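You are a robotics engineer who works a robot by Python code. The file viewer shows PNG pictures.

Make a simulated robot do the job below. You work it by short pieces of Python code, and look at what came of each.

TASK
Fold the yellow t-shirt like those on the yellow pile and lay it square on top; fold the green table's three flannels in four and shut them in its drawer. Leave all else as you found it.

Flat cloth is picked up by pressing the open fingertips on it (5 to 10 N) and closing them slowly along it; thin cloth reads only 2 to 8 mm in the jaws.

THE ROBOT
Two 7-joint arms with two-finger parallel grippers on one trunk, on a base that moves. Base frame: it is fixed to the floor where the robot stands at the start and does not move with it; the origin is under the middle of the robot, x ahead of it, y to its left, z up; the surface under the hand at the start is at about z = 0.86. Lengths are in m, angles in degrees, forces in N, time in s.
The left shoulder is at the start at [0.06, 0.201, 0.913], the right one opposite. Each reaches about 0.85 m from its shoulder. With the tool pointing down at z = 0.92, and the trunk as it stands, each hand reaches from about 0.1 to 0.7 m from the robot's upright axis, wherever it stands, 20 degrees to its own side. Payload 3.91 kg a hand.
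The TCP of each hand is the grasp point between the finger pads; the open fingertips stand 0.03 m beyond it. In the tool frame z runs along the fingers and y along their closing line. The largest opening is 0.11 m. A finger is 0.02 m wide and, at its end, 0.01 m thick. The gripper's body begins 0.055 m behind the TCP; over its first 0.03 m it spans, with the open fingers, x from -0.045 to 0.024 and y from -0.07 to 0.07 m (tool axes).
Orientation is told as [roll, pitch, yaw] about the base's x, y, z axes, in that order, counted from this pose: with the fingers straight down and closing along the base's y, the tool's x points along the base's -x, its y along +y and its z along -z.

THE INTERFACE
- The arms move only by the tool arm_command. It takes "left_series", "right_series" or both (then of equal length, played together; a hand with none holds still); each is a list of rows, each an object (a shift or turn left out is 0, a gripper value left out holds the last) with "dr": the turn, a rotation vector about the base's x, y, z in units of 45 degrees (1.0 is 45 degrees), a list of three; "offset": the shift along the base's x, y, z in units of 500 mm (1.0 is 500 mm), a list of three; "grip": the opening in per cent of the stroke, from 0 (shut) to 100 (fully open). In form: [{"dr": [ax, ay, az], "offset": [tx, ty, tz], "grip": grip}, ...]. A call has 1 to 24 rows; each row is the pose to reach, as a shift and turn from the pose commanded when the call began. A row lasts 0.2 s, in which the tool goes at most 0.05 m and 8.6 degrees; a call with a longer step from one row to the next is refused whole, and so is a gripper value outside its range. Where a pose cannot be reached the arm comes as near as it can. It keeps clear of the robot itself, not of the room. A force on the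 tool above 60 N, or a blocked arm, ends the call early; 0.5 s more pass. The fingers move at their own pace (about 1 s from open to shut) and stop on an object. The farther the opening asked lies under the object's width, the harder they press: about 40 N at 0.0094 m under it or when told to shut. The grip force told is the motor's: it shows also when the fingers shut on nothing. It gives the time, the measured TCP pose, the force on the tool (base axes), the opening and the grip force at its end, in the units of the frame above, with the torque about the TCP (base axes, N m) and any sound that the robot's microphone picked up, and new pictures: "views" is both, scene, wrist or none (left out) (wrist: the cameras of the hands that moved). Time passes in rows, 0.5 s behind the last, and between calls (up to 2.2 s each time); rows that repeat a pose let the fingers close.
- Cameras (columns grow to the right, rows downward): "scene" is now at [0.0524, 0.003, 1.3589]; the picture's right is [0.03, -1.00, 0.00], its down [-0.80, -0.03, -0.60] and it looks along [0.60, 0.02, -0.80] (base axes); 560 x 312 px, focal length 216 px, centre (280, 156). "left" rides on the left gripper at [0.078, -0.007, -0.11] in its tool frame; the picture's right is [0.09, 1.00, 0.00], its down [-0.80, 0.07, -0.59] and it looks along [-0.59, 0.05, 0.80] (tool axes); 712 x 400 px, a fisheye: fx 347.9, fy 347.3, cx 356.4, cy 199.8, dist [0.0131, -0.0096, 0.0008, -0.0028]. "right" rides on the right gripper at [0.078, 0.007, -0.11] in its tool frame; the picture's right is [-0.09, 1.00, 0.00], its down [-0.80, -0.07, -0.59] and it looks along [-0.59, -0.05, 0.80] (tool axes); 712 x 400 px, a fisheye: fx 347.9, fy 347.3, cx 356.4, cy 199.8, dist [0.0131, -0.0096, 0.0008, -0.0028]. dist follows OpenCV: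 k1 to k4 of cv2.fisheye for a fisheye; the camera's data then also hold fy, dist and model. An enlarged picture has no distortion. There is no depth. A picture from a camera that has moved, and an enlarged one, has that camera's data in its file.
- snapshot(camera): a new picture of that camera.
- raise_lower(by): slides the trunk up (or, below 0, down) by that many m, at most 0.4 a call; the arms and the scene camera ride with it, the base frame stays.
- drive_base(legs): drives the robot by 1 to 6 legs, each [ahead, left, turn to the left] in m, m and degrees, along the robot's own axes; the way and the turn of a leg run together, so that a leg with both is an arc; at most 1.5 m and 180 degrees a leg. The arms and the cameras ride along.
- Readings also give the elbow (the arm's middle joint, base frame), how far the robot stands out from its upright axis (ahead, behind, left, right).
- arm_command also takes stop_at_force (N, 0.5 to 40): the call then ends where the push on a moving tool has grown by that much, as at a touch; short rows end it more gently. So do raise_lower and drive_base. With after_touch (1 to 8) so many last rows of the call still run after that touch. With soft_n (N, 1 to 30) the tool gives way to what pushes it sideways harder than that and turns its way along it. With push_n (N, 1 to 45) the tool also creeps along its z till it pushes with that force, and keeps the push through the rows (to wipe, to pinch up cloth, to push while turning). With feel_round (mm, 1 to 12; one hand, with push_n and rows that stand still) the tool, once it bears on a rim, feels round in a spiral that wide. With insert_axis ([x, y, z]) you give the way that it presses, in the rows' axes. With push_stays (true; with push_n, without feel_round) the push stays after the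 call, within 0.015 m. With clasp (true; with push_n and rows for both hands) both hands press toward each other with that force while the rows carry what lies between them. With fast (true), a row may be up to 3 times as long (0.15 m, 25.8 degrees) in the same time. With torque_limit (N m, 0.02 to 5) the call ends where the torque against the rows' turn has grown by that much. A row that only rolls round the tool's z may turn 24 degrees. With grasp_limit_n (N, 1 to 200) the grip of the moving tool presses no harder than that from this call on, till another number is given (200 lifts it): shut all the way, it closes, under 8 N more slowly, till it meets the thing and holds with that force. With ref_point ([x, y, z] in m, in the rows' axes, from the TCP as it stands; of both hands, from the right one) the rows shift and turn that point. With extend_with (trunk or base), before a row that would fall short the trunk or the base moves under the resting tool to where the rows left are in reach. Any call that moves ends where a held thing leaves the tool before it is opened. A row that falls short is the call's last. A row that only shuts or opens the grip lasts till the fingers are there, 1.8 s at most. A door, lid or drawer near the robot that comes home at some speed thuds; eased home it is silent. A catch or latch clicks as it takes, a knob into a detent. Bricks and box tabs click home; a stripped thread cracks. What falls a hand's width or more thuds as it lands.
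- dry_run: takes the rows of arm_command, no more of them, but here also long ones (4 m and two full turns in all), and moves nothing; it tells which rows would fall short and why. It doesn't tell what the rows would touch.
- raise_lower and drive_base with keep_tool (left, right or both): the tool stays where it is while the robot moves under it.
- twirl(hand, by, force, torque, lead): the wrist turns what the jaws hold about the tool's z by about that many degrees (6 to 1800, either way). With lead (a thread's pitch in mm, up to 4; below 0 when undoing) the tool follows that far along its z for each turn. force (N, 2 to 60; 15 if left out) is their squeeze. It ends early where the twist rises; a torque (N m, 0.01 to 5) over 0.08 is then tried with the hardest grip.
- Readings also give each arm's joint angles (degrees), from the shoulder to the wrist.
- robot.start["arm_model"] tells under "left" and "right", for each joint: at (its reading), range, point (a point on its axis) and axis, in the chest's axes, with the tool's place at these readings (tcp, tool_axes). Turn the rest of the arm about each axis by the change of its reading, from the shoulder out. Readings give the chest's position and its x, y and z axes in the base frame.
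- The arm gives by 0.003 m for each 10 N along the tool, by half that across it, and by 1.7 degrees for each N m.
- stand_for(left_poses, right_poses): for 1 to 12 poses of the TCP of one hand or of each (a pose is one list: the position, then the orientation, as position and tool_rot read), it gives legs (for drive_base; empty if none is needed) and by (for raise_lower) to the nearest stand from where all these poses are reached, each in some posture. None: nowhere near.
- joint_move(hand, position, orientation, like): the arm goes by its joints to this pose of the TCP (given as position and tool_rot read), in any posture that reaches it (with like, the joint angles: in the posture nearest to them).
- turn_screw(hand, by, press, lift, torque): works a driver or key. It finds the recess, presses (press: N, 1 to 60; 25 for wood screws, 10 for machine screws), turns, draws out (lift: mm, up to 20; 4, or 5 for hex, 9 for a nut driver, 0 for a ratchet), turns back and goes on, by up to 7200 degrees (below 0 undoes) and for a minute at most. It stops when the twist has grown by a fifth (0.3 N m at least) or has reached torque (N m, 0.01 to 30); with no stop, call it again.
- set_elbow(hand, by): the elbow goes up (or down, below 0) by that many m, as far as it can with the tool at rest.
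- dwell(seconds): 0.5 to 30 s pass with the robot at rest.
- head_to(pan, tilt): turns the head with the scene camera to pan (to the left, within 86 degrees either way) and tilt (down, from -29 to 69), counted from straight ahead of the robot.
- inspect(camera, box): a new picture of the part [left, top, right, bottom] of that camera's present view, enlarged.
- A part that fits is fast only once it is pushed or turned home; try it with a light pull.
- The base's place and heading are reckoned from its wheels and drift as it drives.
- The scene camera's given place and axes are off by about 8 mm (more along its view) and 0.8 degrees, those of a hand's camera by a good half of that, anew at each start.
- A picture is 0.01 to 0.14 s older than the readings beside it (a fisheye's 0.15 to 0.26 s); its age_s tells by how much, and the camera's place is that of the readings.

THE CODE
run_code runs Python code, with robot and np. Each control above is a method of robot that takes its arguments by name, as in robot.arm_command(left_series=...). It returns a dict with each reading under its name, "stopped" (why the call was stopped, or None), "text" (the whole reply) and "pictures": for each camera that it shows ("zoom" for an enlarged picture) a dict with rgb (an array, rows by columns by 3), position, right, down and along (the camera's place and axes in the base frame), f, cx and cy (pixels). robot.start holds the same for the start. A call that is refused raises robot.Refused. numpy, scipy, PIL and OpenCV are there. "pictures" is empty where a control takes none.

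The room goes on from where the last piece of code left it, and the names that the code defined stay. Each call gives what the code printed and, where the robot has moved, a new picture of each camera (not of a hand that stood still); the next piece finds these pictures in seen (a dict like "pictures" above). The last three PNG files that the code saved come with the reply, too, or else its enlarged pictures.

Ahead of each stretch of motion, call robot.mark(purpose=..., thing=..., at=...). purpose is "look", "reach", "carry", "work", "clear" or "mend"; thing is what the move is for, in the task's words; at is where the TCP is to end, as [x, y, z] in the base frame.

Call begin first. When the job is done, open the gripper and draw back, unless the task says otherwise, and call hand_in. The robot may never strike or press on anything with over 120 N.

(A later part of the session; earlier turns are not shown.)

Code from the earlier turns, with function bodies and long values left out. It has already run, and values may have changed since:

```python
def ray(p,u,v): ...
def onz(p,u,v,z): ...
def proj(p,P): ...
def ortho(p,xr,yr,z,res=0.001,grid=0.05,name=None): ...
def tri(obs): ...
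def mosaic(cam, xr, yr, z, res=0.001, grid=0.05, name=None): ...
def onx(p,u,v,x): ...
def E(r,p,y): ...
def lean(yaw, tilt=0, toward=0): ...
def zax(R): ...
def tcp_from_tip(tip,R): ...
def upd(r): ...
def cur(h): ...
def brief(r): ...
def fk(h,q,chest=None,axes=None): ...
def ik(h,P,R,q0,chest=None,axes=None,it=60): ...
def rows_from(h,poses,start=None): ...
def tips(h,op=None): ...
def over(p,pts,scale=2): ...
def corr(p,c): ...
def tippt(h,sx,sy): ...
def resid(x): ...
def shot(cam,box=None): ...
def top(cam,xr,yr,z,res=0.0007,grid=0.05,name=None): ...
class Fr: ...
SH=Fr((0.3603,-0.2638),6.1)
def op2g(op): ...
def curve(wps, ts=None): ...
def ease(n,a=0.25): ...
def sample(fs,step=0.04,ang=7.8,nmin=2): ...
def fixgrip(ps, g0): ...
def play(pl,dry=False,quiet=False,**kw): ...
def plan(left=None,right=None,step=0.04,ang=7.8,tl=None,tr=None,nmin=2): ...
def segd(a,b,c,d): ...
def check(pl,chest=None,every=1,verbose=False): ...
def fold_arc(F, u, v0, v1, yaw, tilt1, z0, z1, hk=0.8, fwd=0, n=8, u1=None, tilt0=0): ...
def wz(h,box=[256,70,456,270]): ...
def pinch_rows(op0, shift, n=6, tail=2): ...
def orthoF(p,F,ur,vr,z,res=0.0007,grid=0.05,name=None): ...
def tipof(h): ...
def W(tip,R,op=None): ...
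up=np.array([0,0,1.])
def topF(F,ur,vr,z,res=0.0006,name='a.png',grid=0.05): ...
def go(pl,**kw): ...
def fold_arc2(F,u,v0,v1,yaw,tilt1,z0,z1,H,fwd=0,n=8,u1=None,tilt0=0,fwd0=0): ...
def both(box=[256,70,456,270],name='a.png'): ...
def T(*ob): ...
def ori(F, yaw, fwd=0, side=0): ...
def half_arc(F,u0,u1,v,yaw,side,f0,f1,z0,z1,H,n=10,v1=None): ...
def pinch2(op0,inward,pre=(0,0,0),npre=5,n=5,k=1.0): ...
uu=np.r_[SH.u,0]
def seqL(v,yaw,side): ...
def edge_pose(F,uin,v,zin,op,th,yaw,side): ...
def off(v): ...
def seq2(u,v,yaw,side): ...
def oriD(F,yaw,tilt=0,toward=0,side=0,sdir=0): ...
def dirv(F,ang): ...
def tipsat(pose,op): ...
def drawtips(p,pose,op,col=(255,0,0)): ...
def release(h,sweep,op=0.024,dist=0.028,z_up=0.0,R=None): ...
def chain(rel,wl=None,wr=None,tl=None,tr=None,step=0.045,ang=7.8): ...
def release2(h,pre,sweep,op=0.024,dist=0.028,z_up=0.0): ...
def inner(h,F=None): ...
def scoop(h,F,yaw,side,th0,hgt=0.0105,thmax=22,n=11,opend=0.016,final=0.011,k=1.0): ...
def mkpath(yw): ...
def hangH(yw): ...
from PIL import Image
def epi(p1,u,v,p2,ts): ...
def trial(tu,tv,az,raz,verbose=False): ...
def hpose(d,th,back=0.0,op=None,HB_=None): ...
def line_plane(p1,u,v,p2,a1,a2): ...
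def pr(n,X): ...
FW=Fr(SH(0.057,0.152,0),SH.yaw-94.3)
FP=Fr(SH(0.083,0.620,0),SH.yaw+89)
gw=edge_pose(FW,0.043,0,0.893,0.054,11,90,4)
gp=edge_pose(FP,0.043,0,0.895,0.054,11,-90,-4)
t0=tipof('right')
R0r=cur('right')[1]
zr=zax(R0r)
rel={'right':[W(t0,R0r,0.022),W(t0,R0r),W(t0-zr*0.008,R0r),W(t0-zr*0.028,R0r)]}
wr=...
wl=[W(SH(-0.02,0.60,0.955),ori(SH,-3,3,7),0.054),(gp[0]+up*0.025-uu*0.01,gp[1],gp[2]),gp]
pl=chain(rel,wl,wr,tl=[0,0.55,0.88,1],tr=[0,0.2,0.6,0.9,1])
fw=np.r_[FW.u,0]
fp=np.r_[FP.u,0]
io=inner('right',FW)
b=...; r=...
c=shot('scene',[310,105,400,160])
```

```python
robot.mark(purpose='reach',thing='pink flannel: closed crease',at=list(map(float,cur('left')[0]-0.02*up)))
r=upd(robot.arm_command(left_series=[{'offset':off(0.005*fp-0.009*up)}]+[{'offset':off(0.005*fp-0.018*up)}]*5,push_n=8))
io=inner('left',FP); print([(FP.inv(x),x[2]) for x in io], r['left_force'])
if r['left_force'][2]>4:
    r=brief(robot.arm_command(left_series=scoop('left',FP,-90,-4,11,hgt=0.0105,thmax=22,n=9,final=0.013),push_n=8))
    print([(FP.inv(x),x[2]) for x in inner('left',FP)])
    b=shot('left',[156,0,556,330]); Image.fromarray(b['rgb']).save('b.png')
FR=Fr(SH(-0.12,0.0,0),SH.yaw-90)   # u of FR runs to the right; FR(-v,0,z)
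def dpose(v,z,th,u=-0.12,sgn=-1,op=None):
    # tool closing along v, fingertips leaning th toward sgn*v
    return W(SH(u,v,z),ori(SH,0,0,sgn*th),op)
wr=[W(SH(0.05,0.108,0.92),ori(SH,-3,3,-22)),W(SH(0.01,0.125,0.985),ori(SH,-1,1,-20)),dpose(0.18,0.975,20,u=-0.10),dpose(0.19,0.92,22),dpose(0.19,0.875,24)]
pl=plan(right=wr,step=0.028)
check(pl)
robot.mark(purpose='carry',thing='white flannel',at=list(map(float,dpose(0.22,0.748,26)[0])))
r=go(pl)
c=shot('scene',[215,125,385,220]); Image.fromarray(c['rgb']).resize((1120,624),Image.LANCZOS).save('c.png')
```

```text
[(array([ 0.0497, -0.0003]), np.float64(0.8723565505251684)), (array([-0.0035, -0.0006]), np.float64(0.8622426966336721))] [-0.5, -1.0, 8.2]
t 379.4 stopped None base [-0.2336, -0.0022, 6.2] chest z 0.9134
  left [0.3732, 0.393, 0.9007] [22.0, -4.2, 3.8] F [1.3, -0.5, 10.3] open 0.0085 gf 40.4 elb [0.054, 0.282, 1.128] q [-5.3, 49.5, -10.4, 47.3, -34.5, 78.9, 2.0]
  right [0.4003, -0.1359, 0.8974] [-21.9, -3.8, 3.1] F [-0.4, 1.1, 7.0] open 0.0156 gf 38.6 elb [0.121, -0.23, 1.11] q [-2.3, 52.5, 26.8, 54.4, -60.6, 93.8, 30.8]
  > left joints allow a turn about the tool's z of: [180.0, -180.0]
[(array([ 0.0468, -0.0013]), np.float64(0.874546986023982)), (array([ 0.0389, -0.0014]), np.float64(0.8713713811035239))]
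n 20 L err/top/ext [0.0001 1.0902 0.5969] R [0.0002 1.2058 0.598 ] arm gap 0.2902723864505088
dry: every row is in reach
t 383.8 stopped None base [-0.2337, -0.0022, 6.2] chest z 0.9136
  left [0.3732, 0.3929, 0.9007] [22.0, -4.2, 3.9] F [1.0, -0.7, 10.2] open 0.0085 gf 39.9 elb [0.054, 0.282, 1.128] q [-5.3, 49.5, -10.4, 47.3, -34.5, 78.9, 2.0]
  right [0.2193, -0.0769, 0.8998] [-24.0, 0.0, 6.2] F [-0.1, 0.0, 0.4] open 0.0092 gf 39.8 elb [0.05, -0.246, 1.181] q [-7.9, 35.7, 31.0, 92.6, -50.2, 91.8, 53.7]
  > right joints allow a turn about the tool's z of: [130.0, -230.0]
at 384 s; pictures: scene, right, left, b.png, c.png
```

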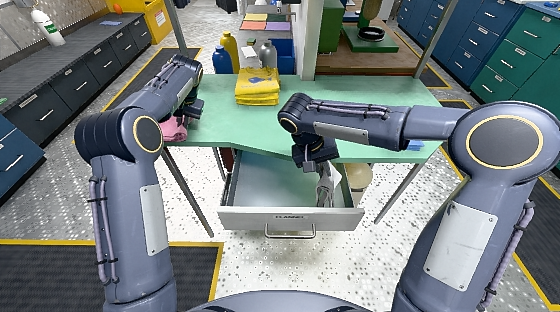

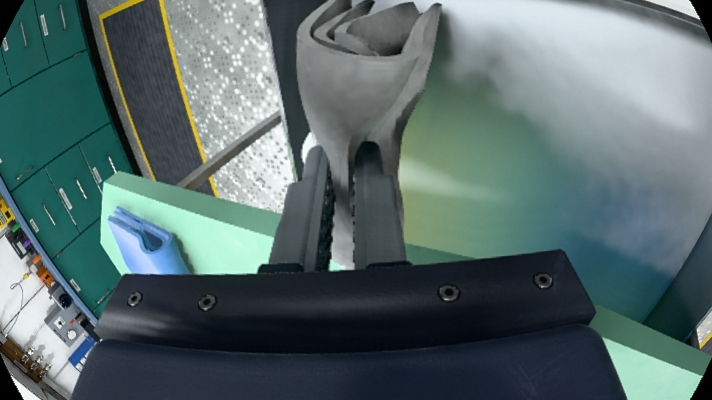

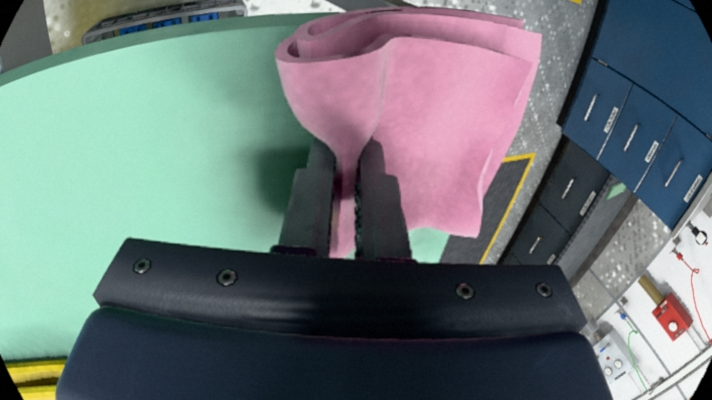

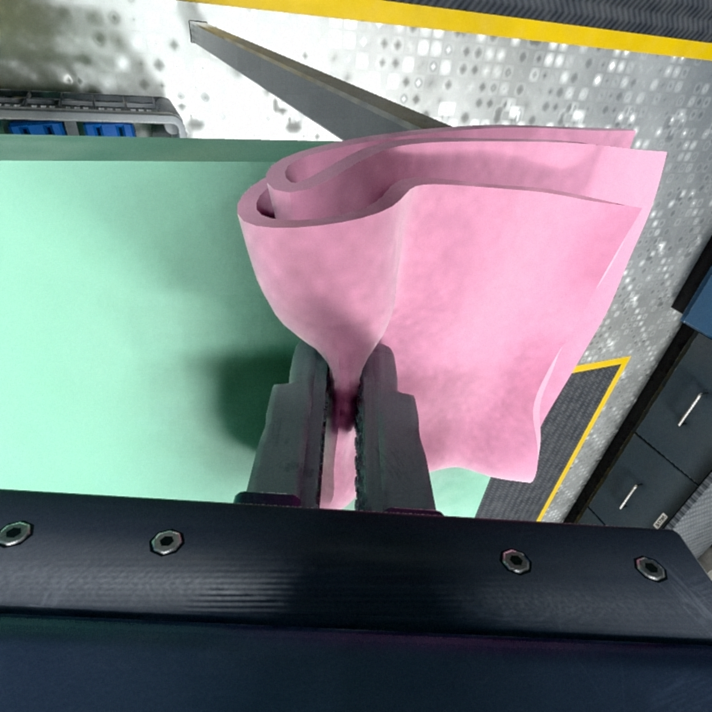

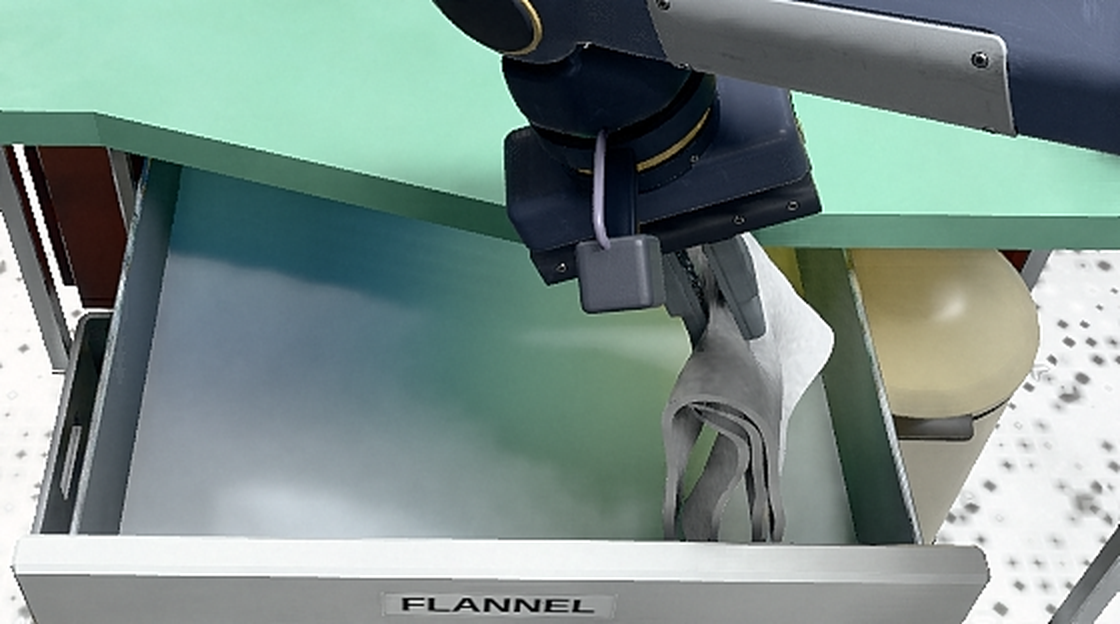

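```python
b=shot('right',[220,0,500,200]); Image.fromarray(b['rgb']).resize((1068,1068),Image.LANCZOS).save('b.png')
c=shot('scene',[295,150,365,215]); Image.fromarray(c['rgb']).resize((1120,624),Image.LANCZOS).save('c.png')
```

```text
at 384 s; pictures: b.png, c.png
```

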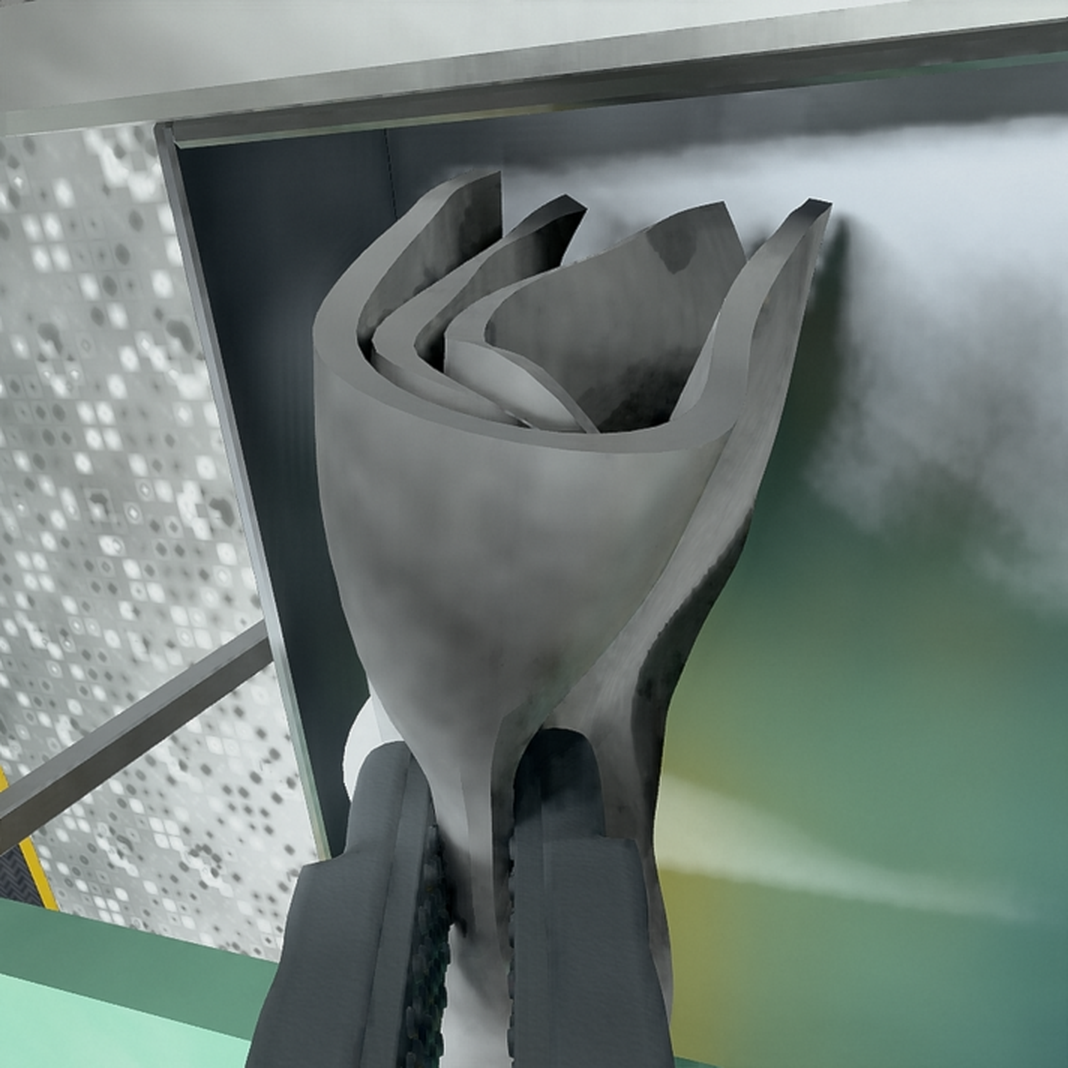

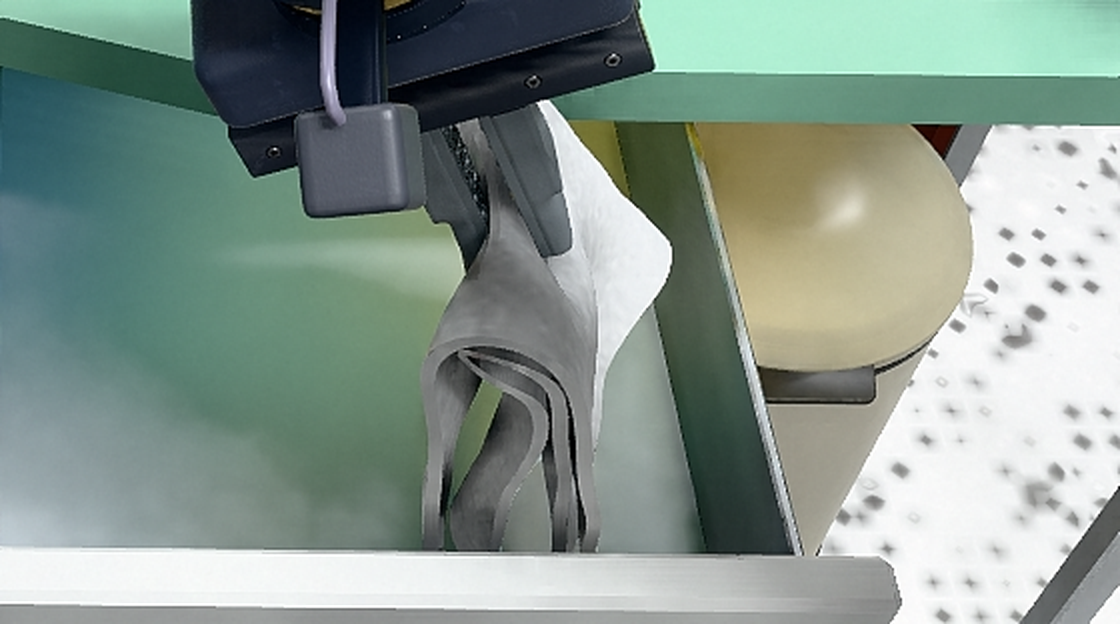

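```python
k=1/1.5
print('spine near end',end=' '); Sp=T((c,480/2,345/2),(b,610*k,450*k))
print('bulge',end=' '); T((c,671/2,250/2),(b,345*k,765*k))
for z in(0.735,0.75,0.765):
    print(z,[SH.inv(onz(b,np.array(x*k),np.array(y*k),z)).round(3).tolist() for x,y in((500,175),(575,200),(722,205),(820,203))])
print('inner corner top',SH.inv(onz(b,np.array(177*k),np.array(147*k),0.803)),'floor R',SH.inv(onz(b,np.array(397*k),np.array(215*k),0.732)))
print('wall top',line_plane(c,745/2,340/2,b,(165*k,140*k),(320*k,850*k)),SH.inv(line_plane(c,745/2,340/2,b,(165*k,140*k),(320*k,850*k))))
X=line_plane(c,680/2,440/2,b,(385*k,130*k),(397*k,215*k)); pr('floor line',X)
print(SH.inv(tipof('right')),tipof('right')[2])
```

```text
spine near end [-0.1706  0.2123] 0.8884 [array([-5. ,  2.7]), array([-20.4,   8.8])]
bulge [-0.0895  0.1284] 0.8245 [array([-0.9,  3.6]), array([-3.1,  7.1])]
0.735 [[-0.187, 0.135], [-0.182, 0.152], [-0.179, 0.183], [-0.178, 0.203]]
0.75 [[-0.188, 0.142], [-0.183, 0.158], [-0.18, 0.187], [-0.179, 0.206]]
0.765 [[-0.189, 0.149], [-0.184, 0.164], [-0.181, 0.192], [-0.181, 0.209]]
inner corner top [-0.1983  0.1056] floor R [-0.1813  0.1069]
wall top [ 0.2428 -0.1734  0.8035] [-0.1072  0.1024]
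floor line [-0.0977  0.1054] 0.7275
[-0.1203  0.1886] 0.872393636270722
at 384 s; pictures: none, as the robot has not moved
```

```python
U=-0.118
wr=[dpose(0.17,0.935,24,U),dpose(0.10,0.945,26,U),dpose(0.06,0.915,28,U),dpose(0.085,0.868,32,U),dpose(0.14,0.84,34,U),dpose(0.195,0.808,34,U),dpose(0.217,0.775,33,U),dpose(0.220,0.753,31,U)]
pl=plan(right=wr,step=0.022)
check(pl)
r=go(pl)
b=shot('right',[120,0,500,260]); Image.fromarray(b['rgb']).resize((1068,1068),Image.LANCZOS).save('b.png')
c=shot('scene',[265,150,365,215]); Image.fromarray(c['rgb']).resize((1120,624),Image.LANCZOS).save('c.png')
```

```text
n 30 L err/top/ext [0.0001 1.0902 0.597 ] R [0.0002 0.     0.4741] arm gap 0.2659507363802046
dry: every row is in reach
t 391.2 stopped None base [-0.2337, -0.0022, 6.2] chest z 0.914
  left [0.3732, 0.393, 0.9007] [22.0, -4.2, 3.9] F [1.4, -0.9, 10.4] open 0.0085 gf 40.5 elb [0.054, 0.282, 1.129] q [-5.3, 49.5, -10.4, 47.4, -34.5, 78.8, 2.1]
  right [0.2183, -0.0423, 0.7796] [-30.8, 0.0, 6.2] F [-0.1, 0.1, 1.2] open 0.0092 gf 40.6 elb [0.114, -0.186, 1.122] q [-11.9, 53.5, 26.4, 93.9, -60.1, 86.2, 68.0]
  > right joints allow a turn about the tool's z of: [110.0, -240.0]
at 391 s; pictures: scene, right, b.png, c.png
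```

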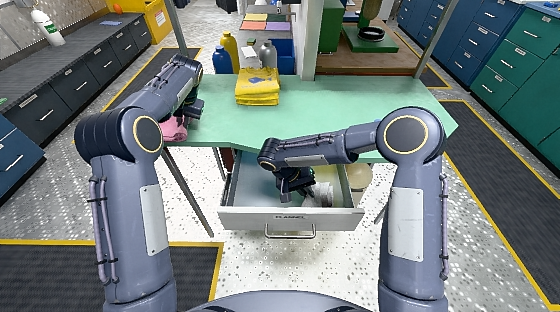

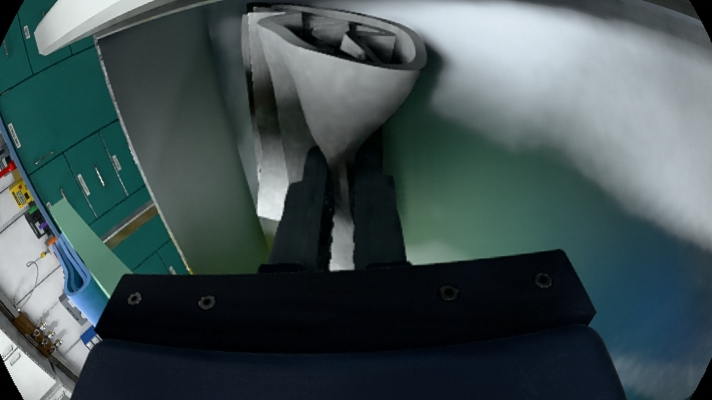

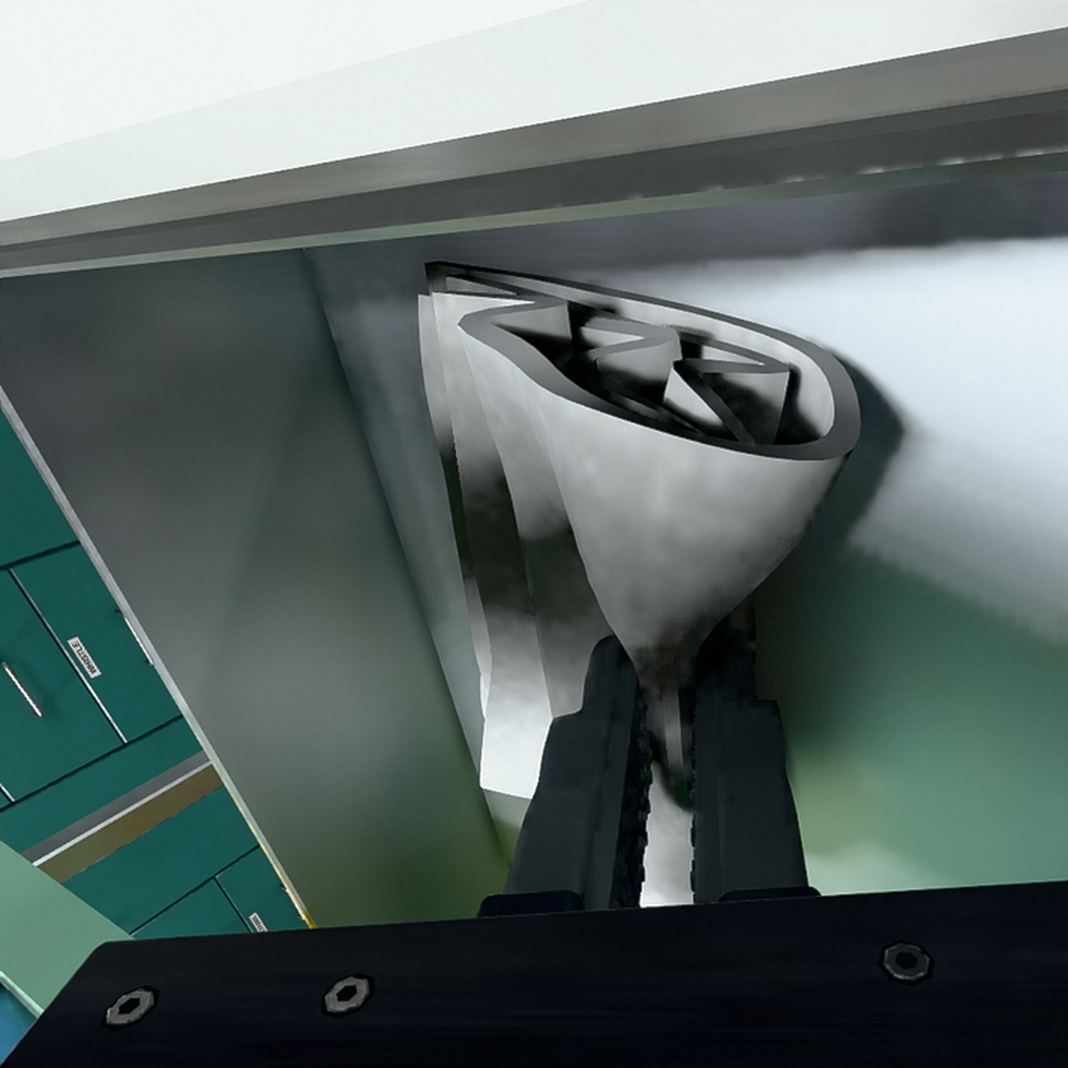

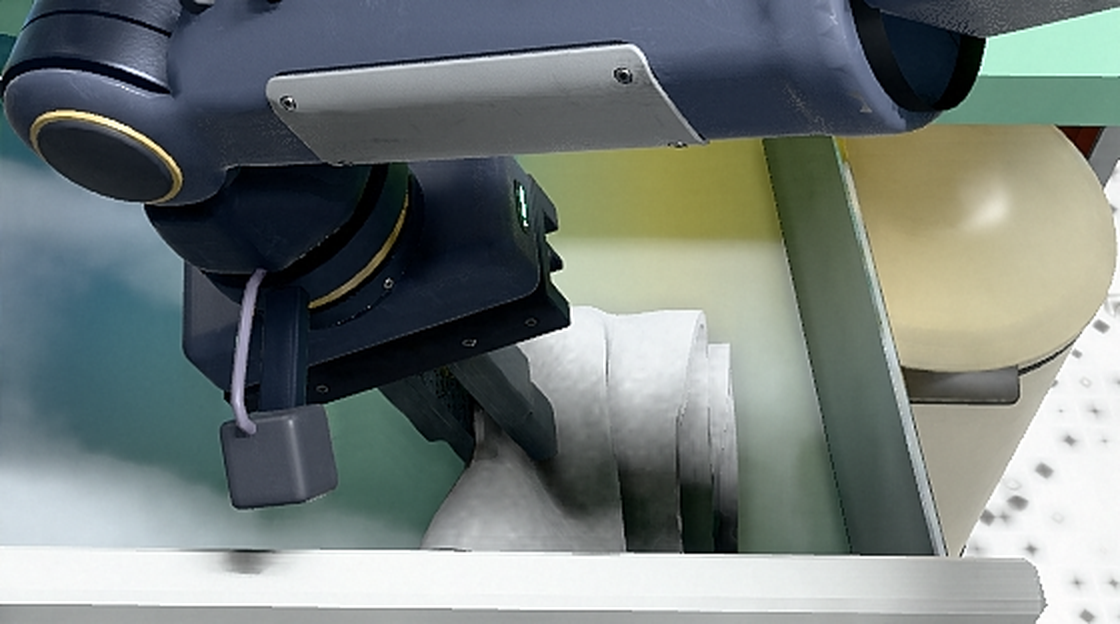

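```python
robot.mark(purpose='carry',thing='white flannel: draw it straight',at=list(map(float,dpose(0.258,0.752,31,U)[0])))
pl=plan(right=[dpose(0.24,0.760,32,U),dpose(0.258,0.752,32,U)],step=0.012)
r=go(pl)
b=shot('right',[120,0,500,260]); Image.fromarray(b['rgb']).resize((1068,1068),Image.LANCZOS).save('b.png')
c=shot('scene',[265,150,365,215]); Image.fromarray(c['rgb']).resize((1120,624),Image.LANCZOS).save('c.png')
```

```text
dry: every row is in reach
t 392.5 stopped None base [-0.2337, -0.0022, 6.2] chest z 0.914
  left [0.3732, 0.3931, 0.9007] [22.0, -4.2, 3.8] F [1.0, -1.5, 10.9] open 0.0085 gf 40.0 elb [0.054, 0.282, 1.129] q [-5.3, 49.5, -10.4, 47.4, -34.5, 78.8, 2.1]
  right [0.2134, -0.0036, 0.7776] [-32.1, 0.0, 6.1] F [0.3, -0.2, 1.2] open 0.0092 gf 39.6 elb [0.118, -0.151, 1.111] q [-17.2, 58.1, 26.0, 88.5, -58.6, 89.2, 69.8]
  > right joints allow a turn about the tool's z of: [170.0, -250.0]
at 393 s; pictures: scene, right, b.png, c.png
```

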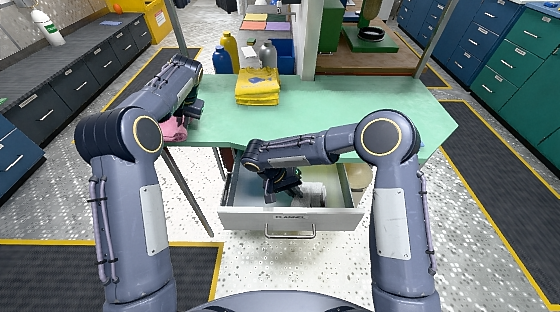

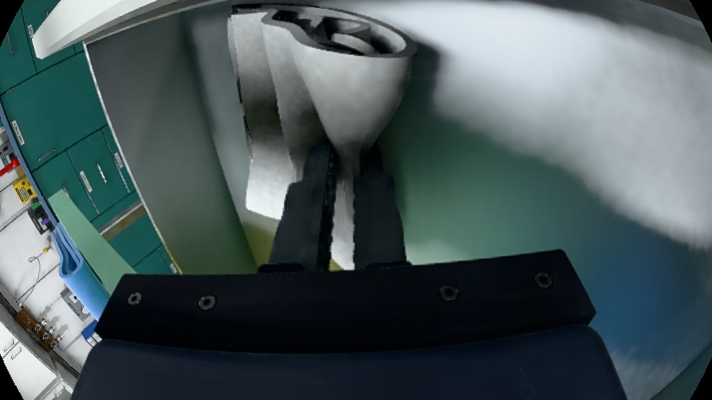

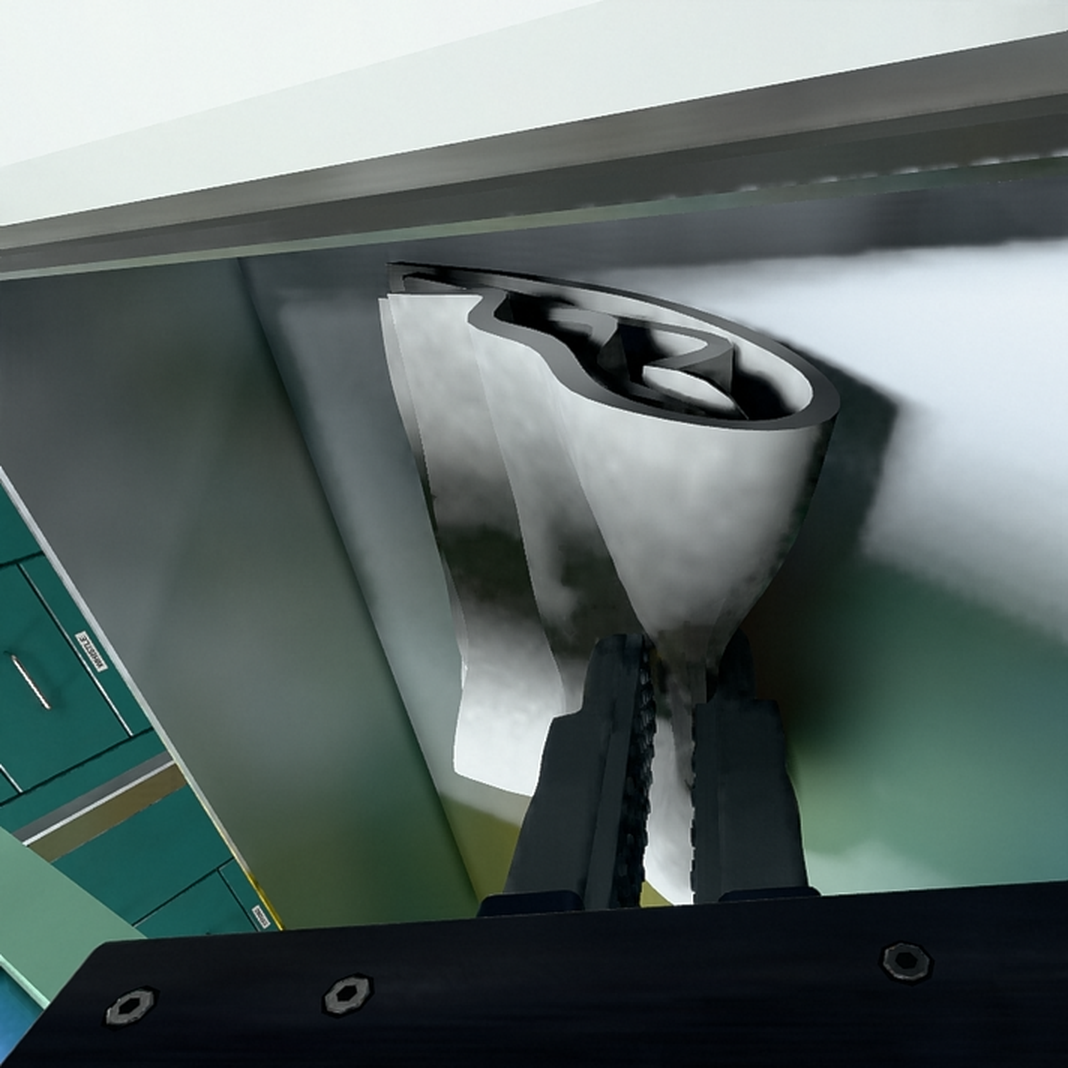

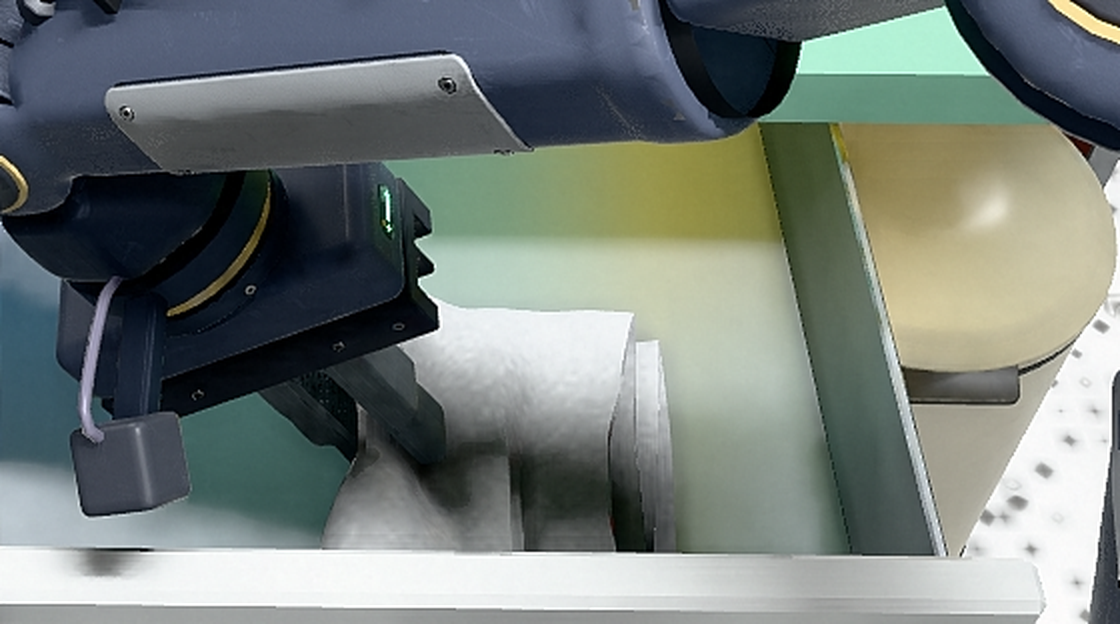

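```python
b=shot('right',[220,0,430,70]); im=b['rgb'].astype(float); im=(255*(im/255)**0.6).astype(np.uint8); Image.fromarray(im).resize((1424,1424),Image.LANCZOS).crop((0,400,1424,1100)).save('b.png')
c=shot('scene',[285,178,335,208]); Image.fromarray(c['rgb']).resize((1120,624),Image.LANCZOS).save('c.png')
q=orthoF(shot('right'),SH,(-0.21,-0.03),(0.09,0.33),0.738,res=0.0003,name='a.png')
```

```text
at 393 s; pictures: b.png, c.png, a.png
```

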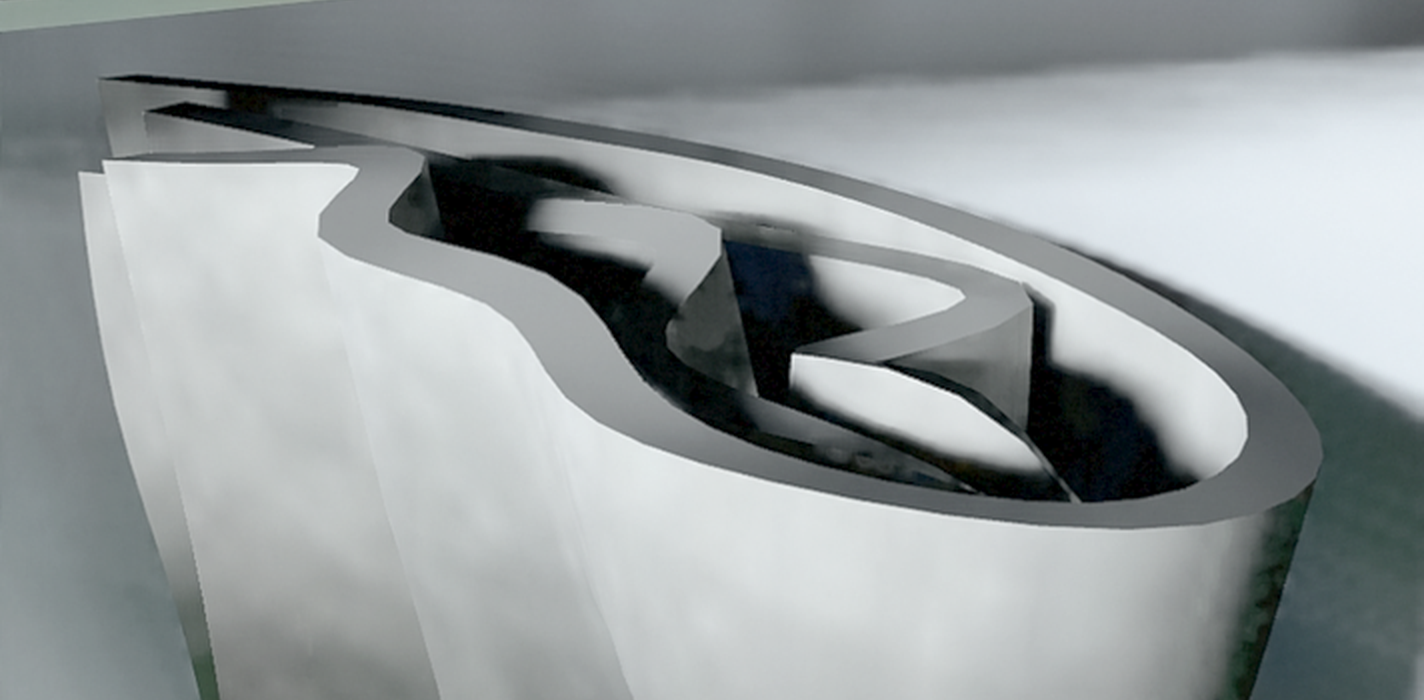

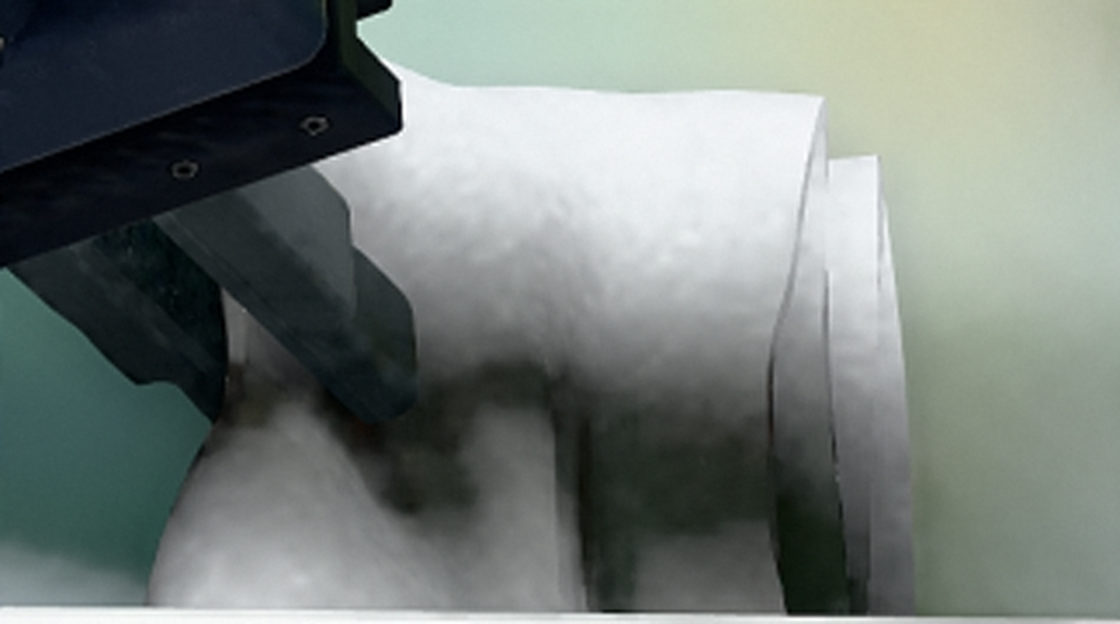

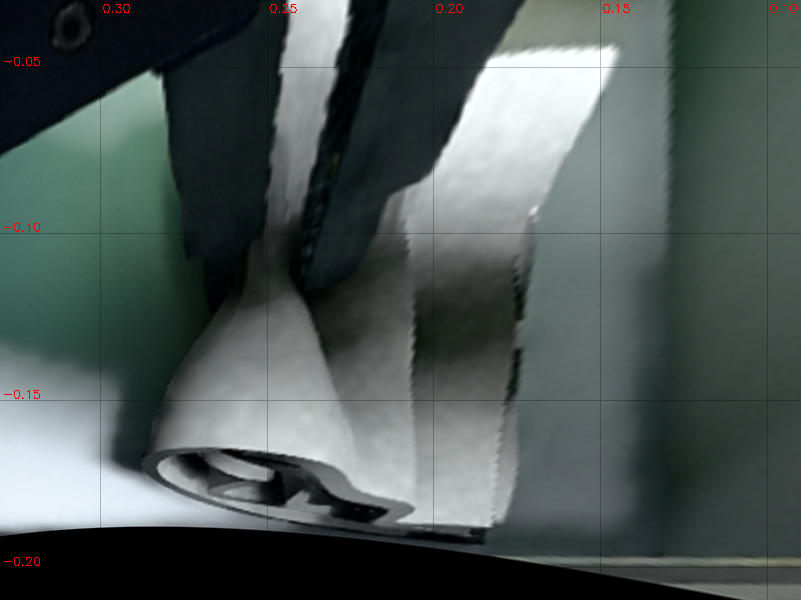

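```python
U=-0.114
robot.mark(purpose='mend',thing='white flannel: let the kinked leaves hang straight',at=list(map(float,dpose(0.145,0.875,30,U)[0])))
pl=plan(right=[dpose(0.245,0.80,31,U),dpose(0.20,0.875,30,U),dpose(0.148,0.878,30,U)],step=0.03)
r=go(pl)
b=shot('right',[220,0,500,200]); im=b['rgb'].astype(float); im=(255*(im/255)**0.7).astype(np.uint8); Image.fromarray(im).resize((1068,1068),Image.LANCZOS).save('b.png')
c=shot('scene',[300,150,370,215]); Image.fromarray(c['rgb']).resize((1120,624),Image.LANCZOS).save('c.png')
```

```text
dry: every row is in reach
t 394.9 stopped None base [-0.2337, -0.0022, 6.2] chest z 0.9144
  left [0.3732, 0.3929, 0.9007] [22.0, -4.2, 3.9] F [1.4, -1.2, 10.2] open 0.0085 gf 40.7 elb [0.054, 0.282, 1.129] q [-5.2, 49.5, -10.4, 47.4, -34.5, 78.8, 2.1]
  right [0.2295, -0.1141, 0.9033] [-30.4, -0.1, 6.2] F [-0.1, 0.0, 0.5] open 0.0092 gf 39.8 elb [0.048, -0.254, 1.181] q [-5.9, 35.0, 29.9, 93.6, -55.0, 94.8, 51.7]
  > right joints allow a turn about the tool's z of: [130.0, -230.0]
at 396 s; pictures: scene, right, b.png, c.png
```

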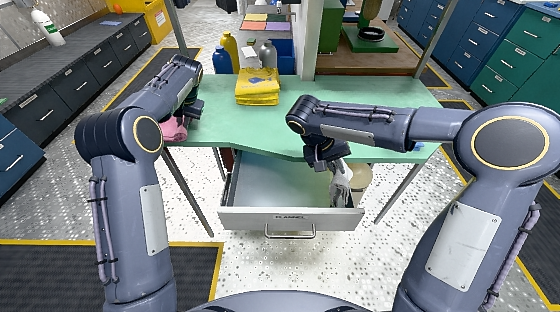

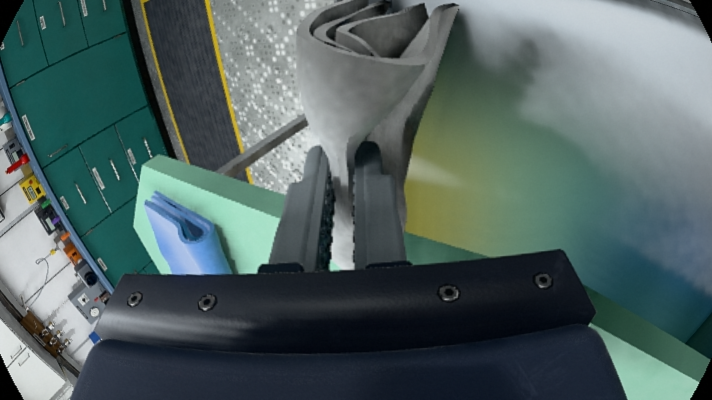

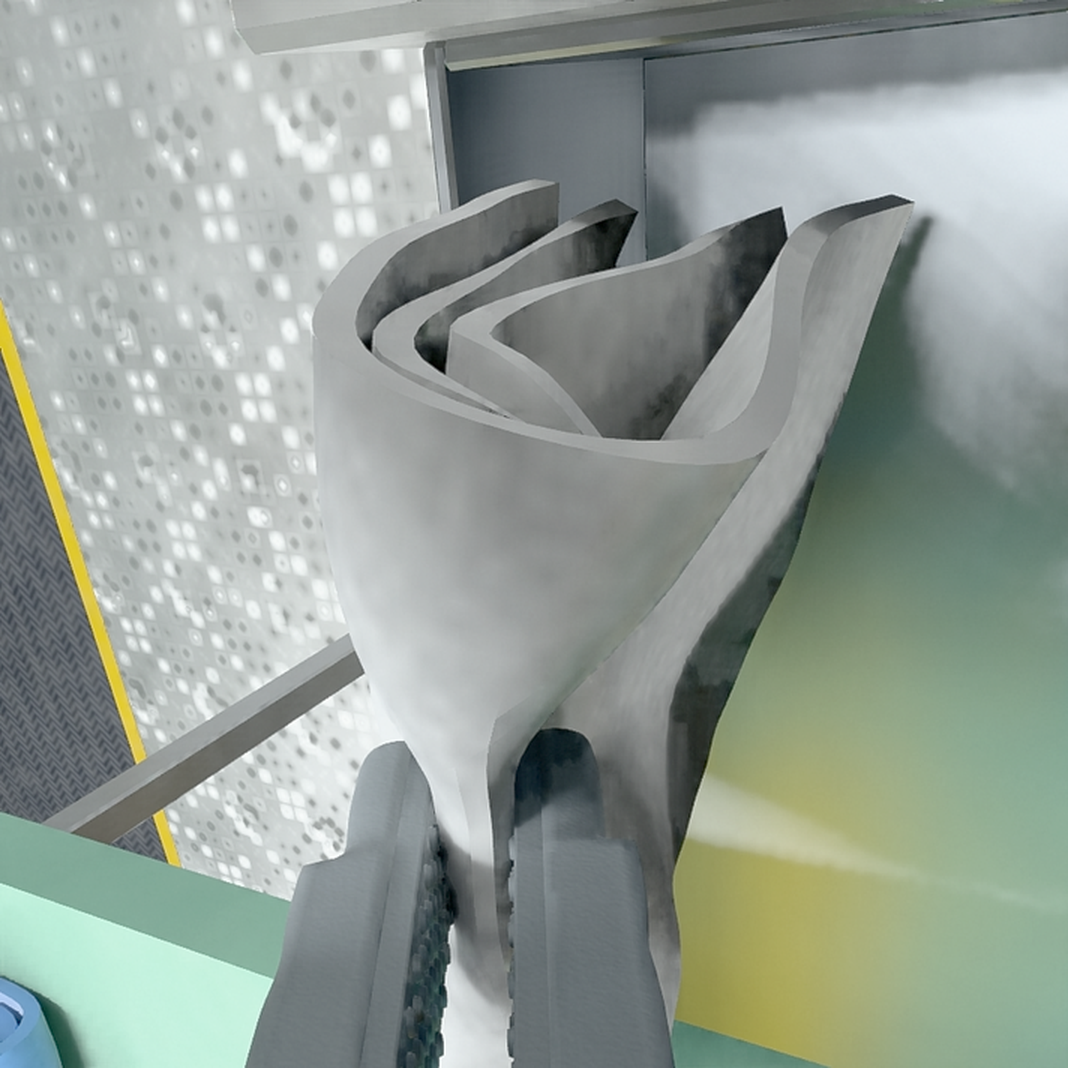

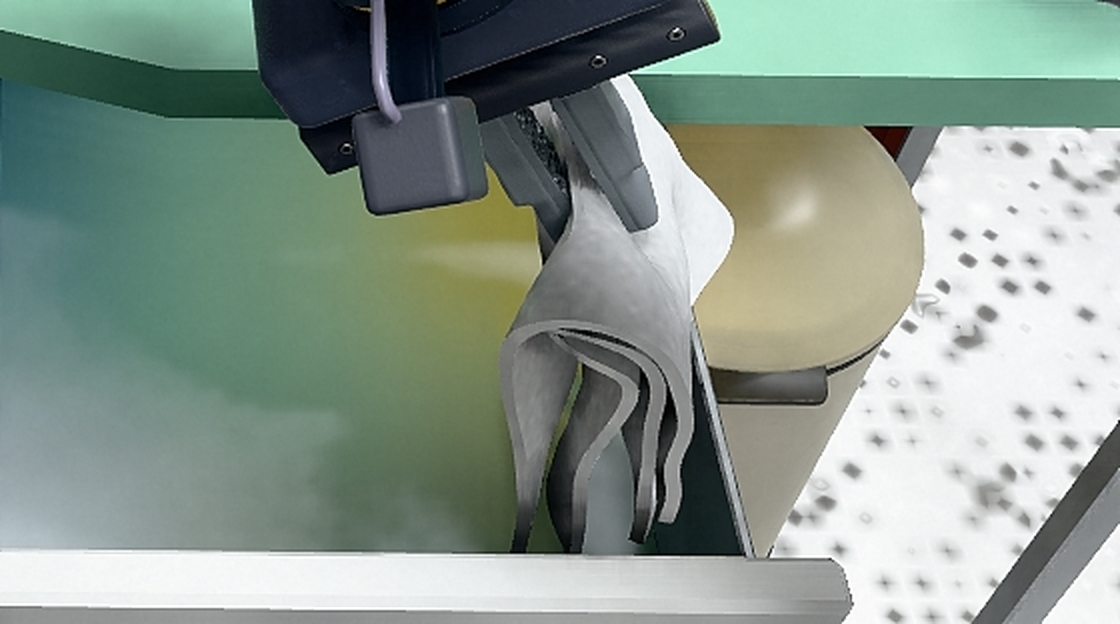

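```python
k=1/1.5
T((c,671/2,521/2),(b,548*k,183*k)); T((c,641/2,541/2),(b,627*k,206*k))
print('spine',end=' ');T((c,510/2,345/2),(b,745*k,445*k))
print('top bend',end=' ');T((c,680/2,385/2),(b,335*k,335*k))
for z in(0.735,0.75,0.765):
    print(z,[(SH.inv(X).round(3).tolist(),(proj(c,X)*2).round().tolist()) for X in [onz(b,np.array(x*k),np.array(y*k),z) for x,y in((782,209),(903,200))]])
print(SH.inv(tipof('right')),tipof('right')[2])
```

```text
[-0.1827  0.1301] 0.8182 [array([-1.2,  0.7]), array([-3.4,  1.9])]
[-0.1778  0.1334] 0.7981 [array([-0.7,  0.3]), array([-1.9,  0.9])]
spine [-0.1649  0.1866] 0.8836 [array([-1. ,  0.4]), array([-4.4,  1.3])]
top bend [-0.1747  0.1391] 0.8808 [array([ 1.2, -1.5]), array([ 4.6, -4.6])]
0.735 [([-0.171, 0.137], [581.0, 619.0]), ([-0.171, 0.161], [510.0, 619.0])]
0.75 [([-0.172, 0.143], [575.0, 600.0]), ([-0.173, 0.165], [506.0, 601.0])]
0.765 [([-0.173, 0.148], [568.0, 581.0]), ([-0.174, 0.169], [503.0, 582.0])]
[-0.1141  0.1476] 0.8774246293342756
at 396 s; pictures: none, as the robot has not moved
```

```python
U=-0.116
wr=[dpose(0.125,0.868,30,U),dpose(0.135,0.85,31,U),dpose(0.175,0.832,32,U),dpose(0.212,0.803,33,U),dpose(0.236,0.772,33,U),dpose(0.250,0.750,32,U)]
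pl=plan(right=wr,step=0.016)
robot.mark(purpose='carry',thing='white flannel: lay it in the drawer',at=list(map(float,wr[-1][0])))
r=go(pl)
b=shot('right',[120,0,500,260]); im=b['rgb'].astype(float); im=(255*(im/255)**0.7).astype(np.uint8); Image.fromarray(im).resize((1068,1068),Image.LANCZOS).save('b.png')
c=shot('scene',[265,150,365,215]); Image.fromarray(c['rgb']).resize((1120,624),Image.LANCZOS).save('c.png')
```

```text
dry: every row is in reach
t 399.9 stopped None base [-0.2337, -0.0022, 6.2] chest z 0.9132
  left [0.3732, 0.3931, 0.9007] [22.0, -4.2, 3.8] F [1.0, -1.3, 10.8] open 0.0085 gf 40.0 elb [0.054, 0.282, 1.128] q [-5.3, 49.5, -10.4, 47.3, -34.5, 78.9, 2.0]
  right [0.2171, -0.0111, 0.7756] [-31.9, -0.1, 5.8] F [0.4, -0.1, 1.8] open 0.0092 gf 40.3 elb [0.121, -0.159, 1.109] q [-15.6, 57.7, 26.7, 89.1, -59.5, 89.1, 69.7]
  > right joints allow a turn about the tool's z of: [110.0, -250.0]
at 400 s; pictures: scene, right, b.png, c.png
```

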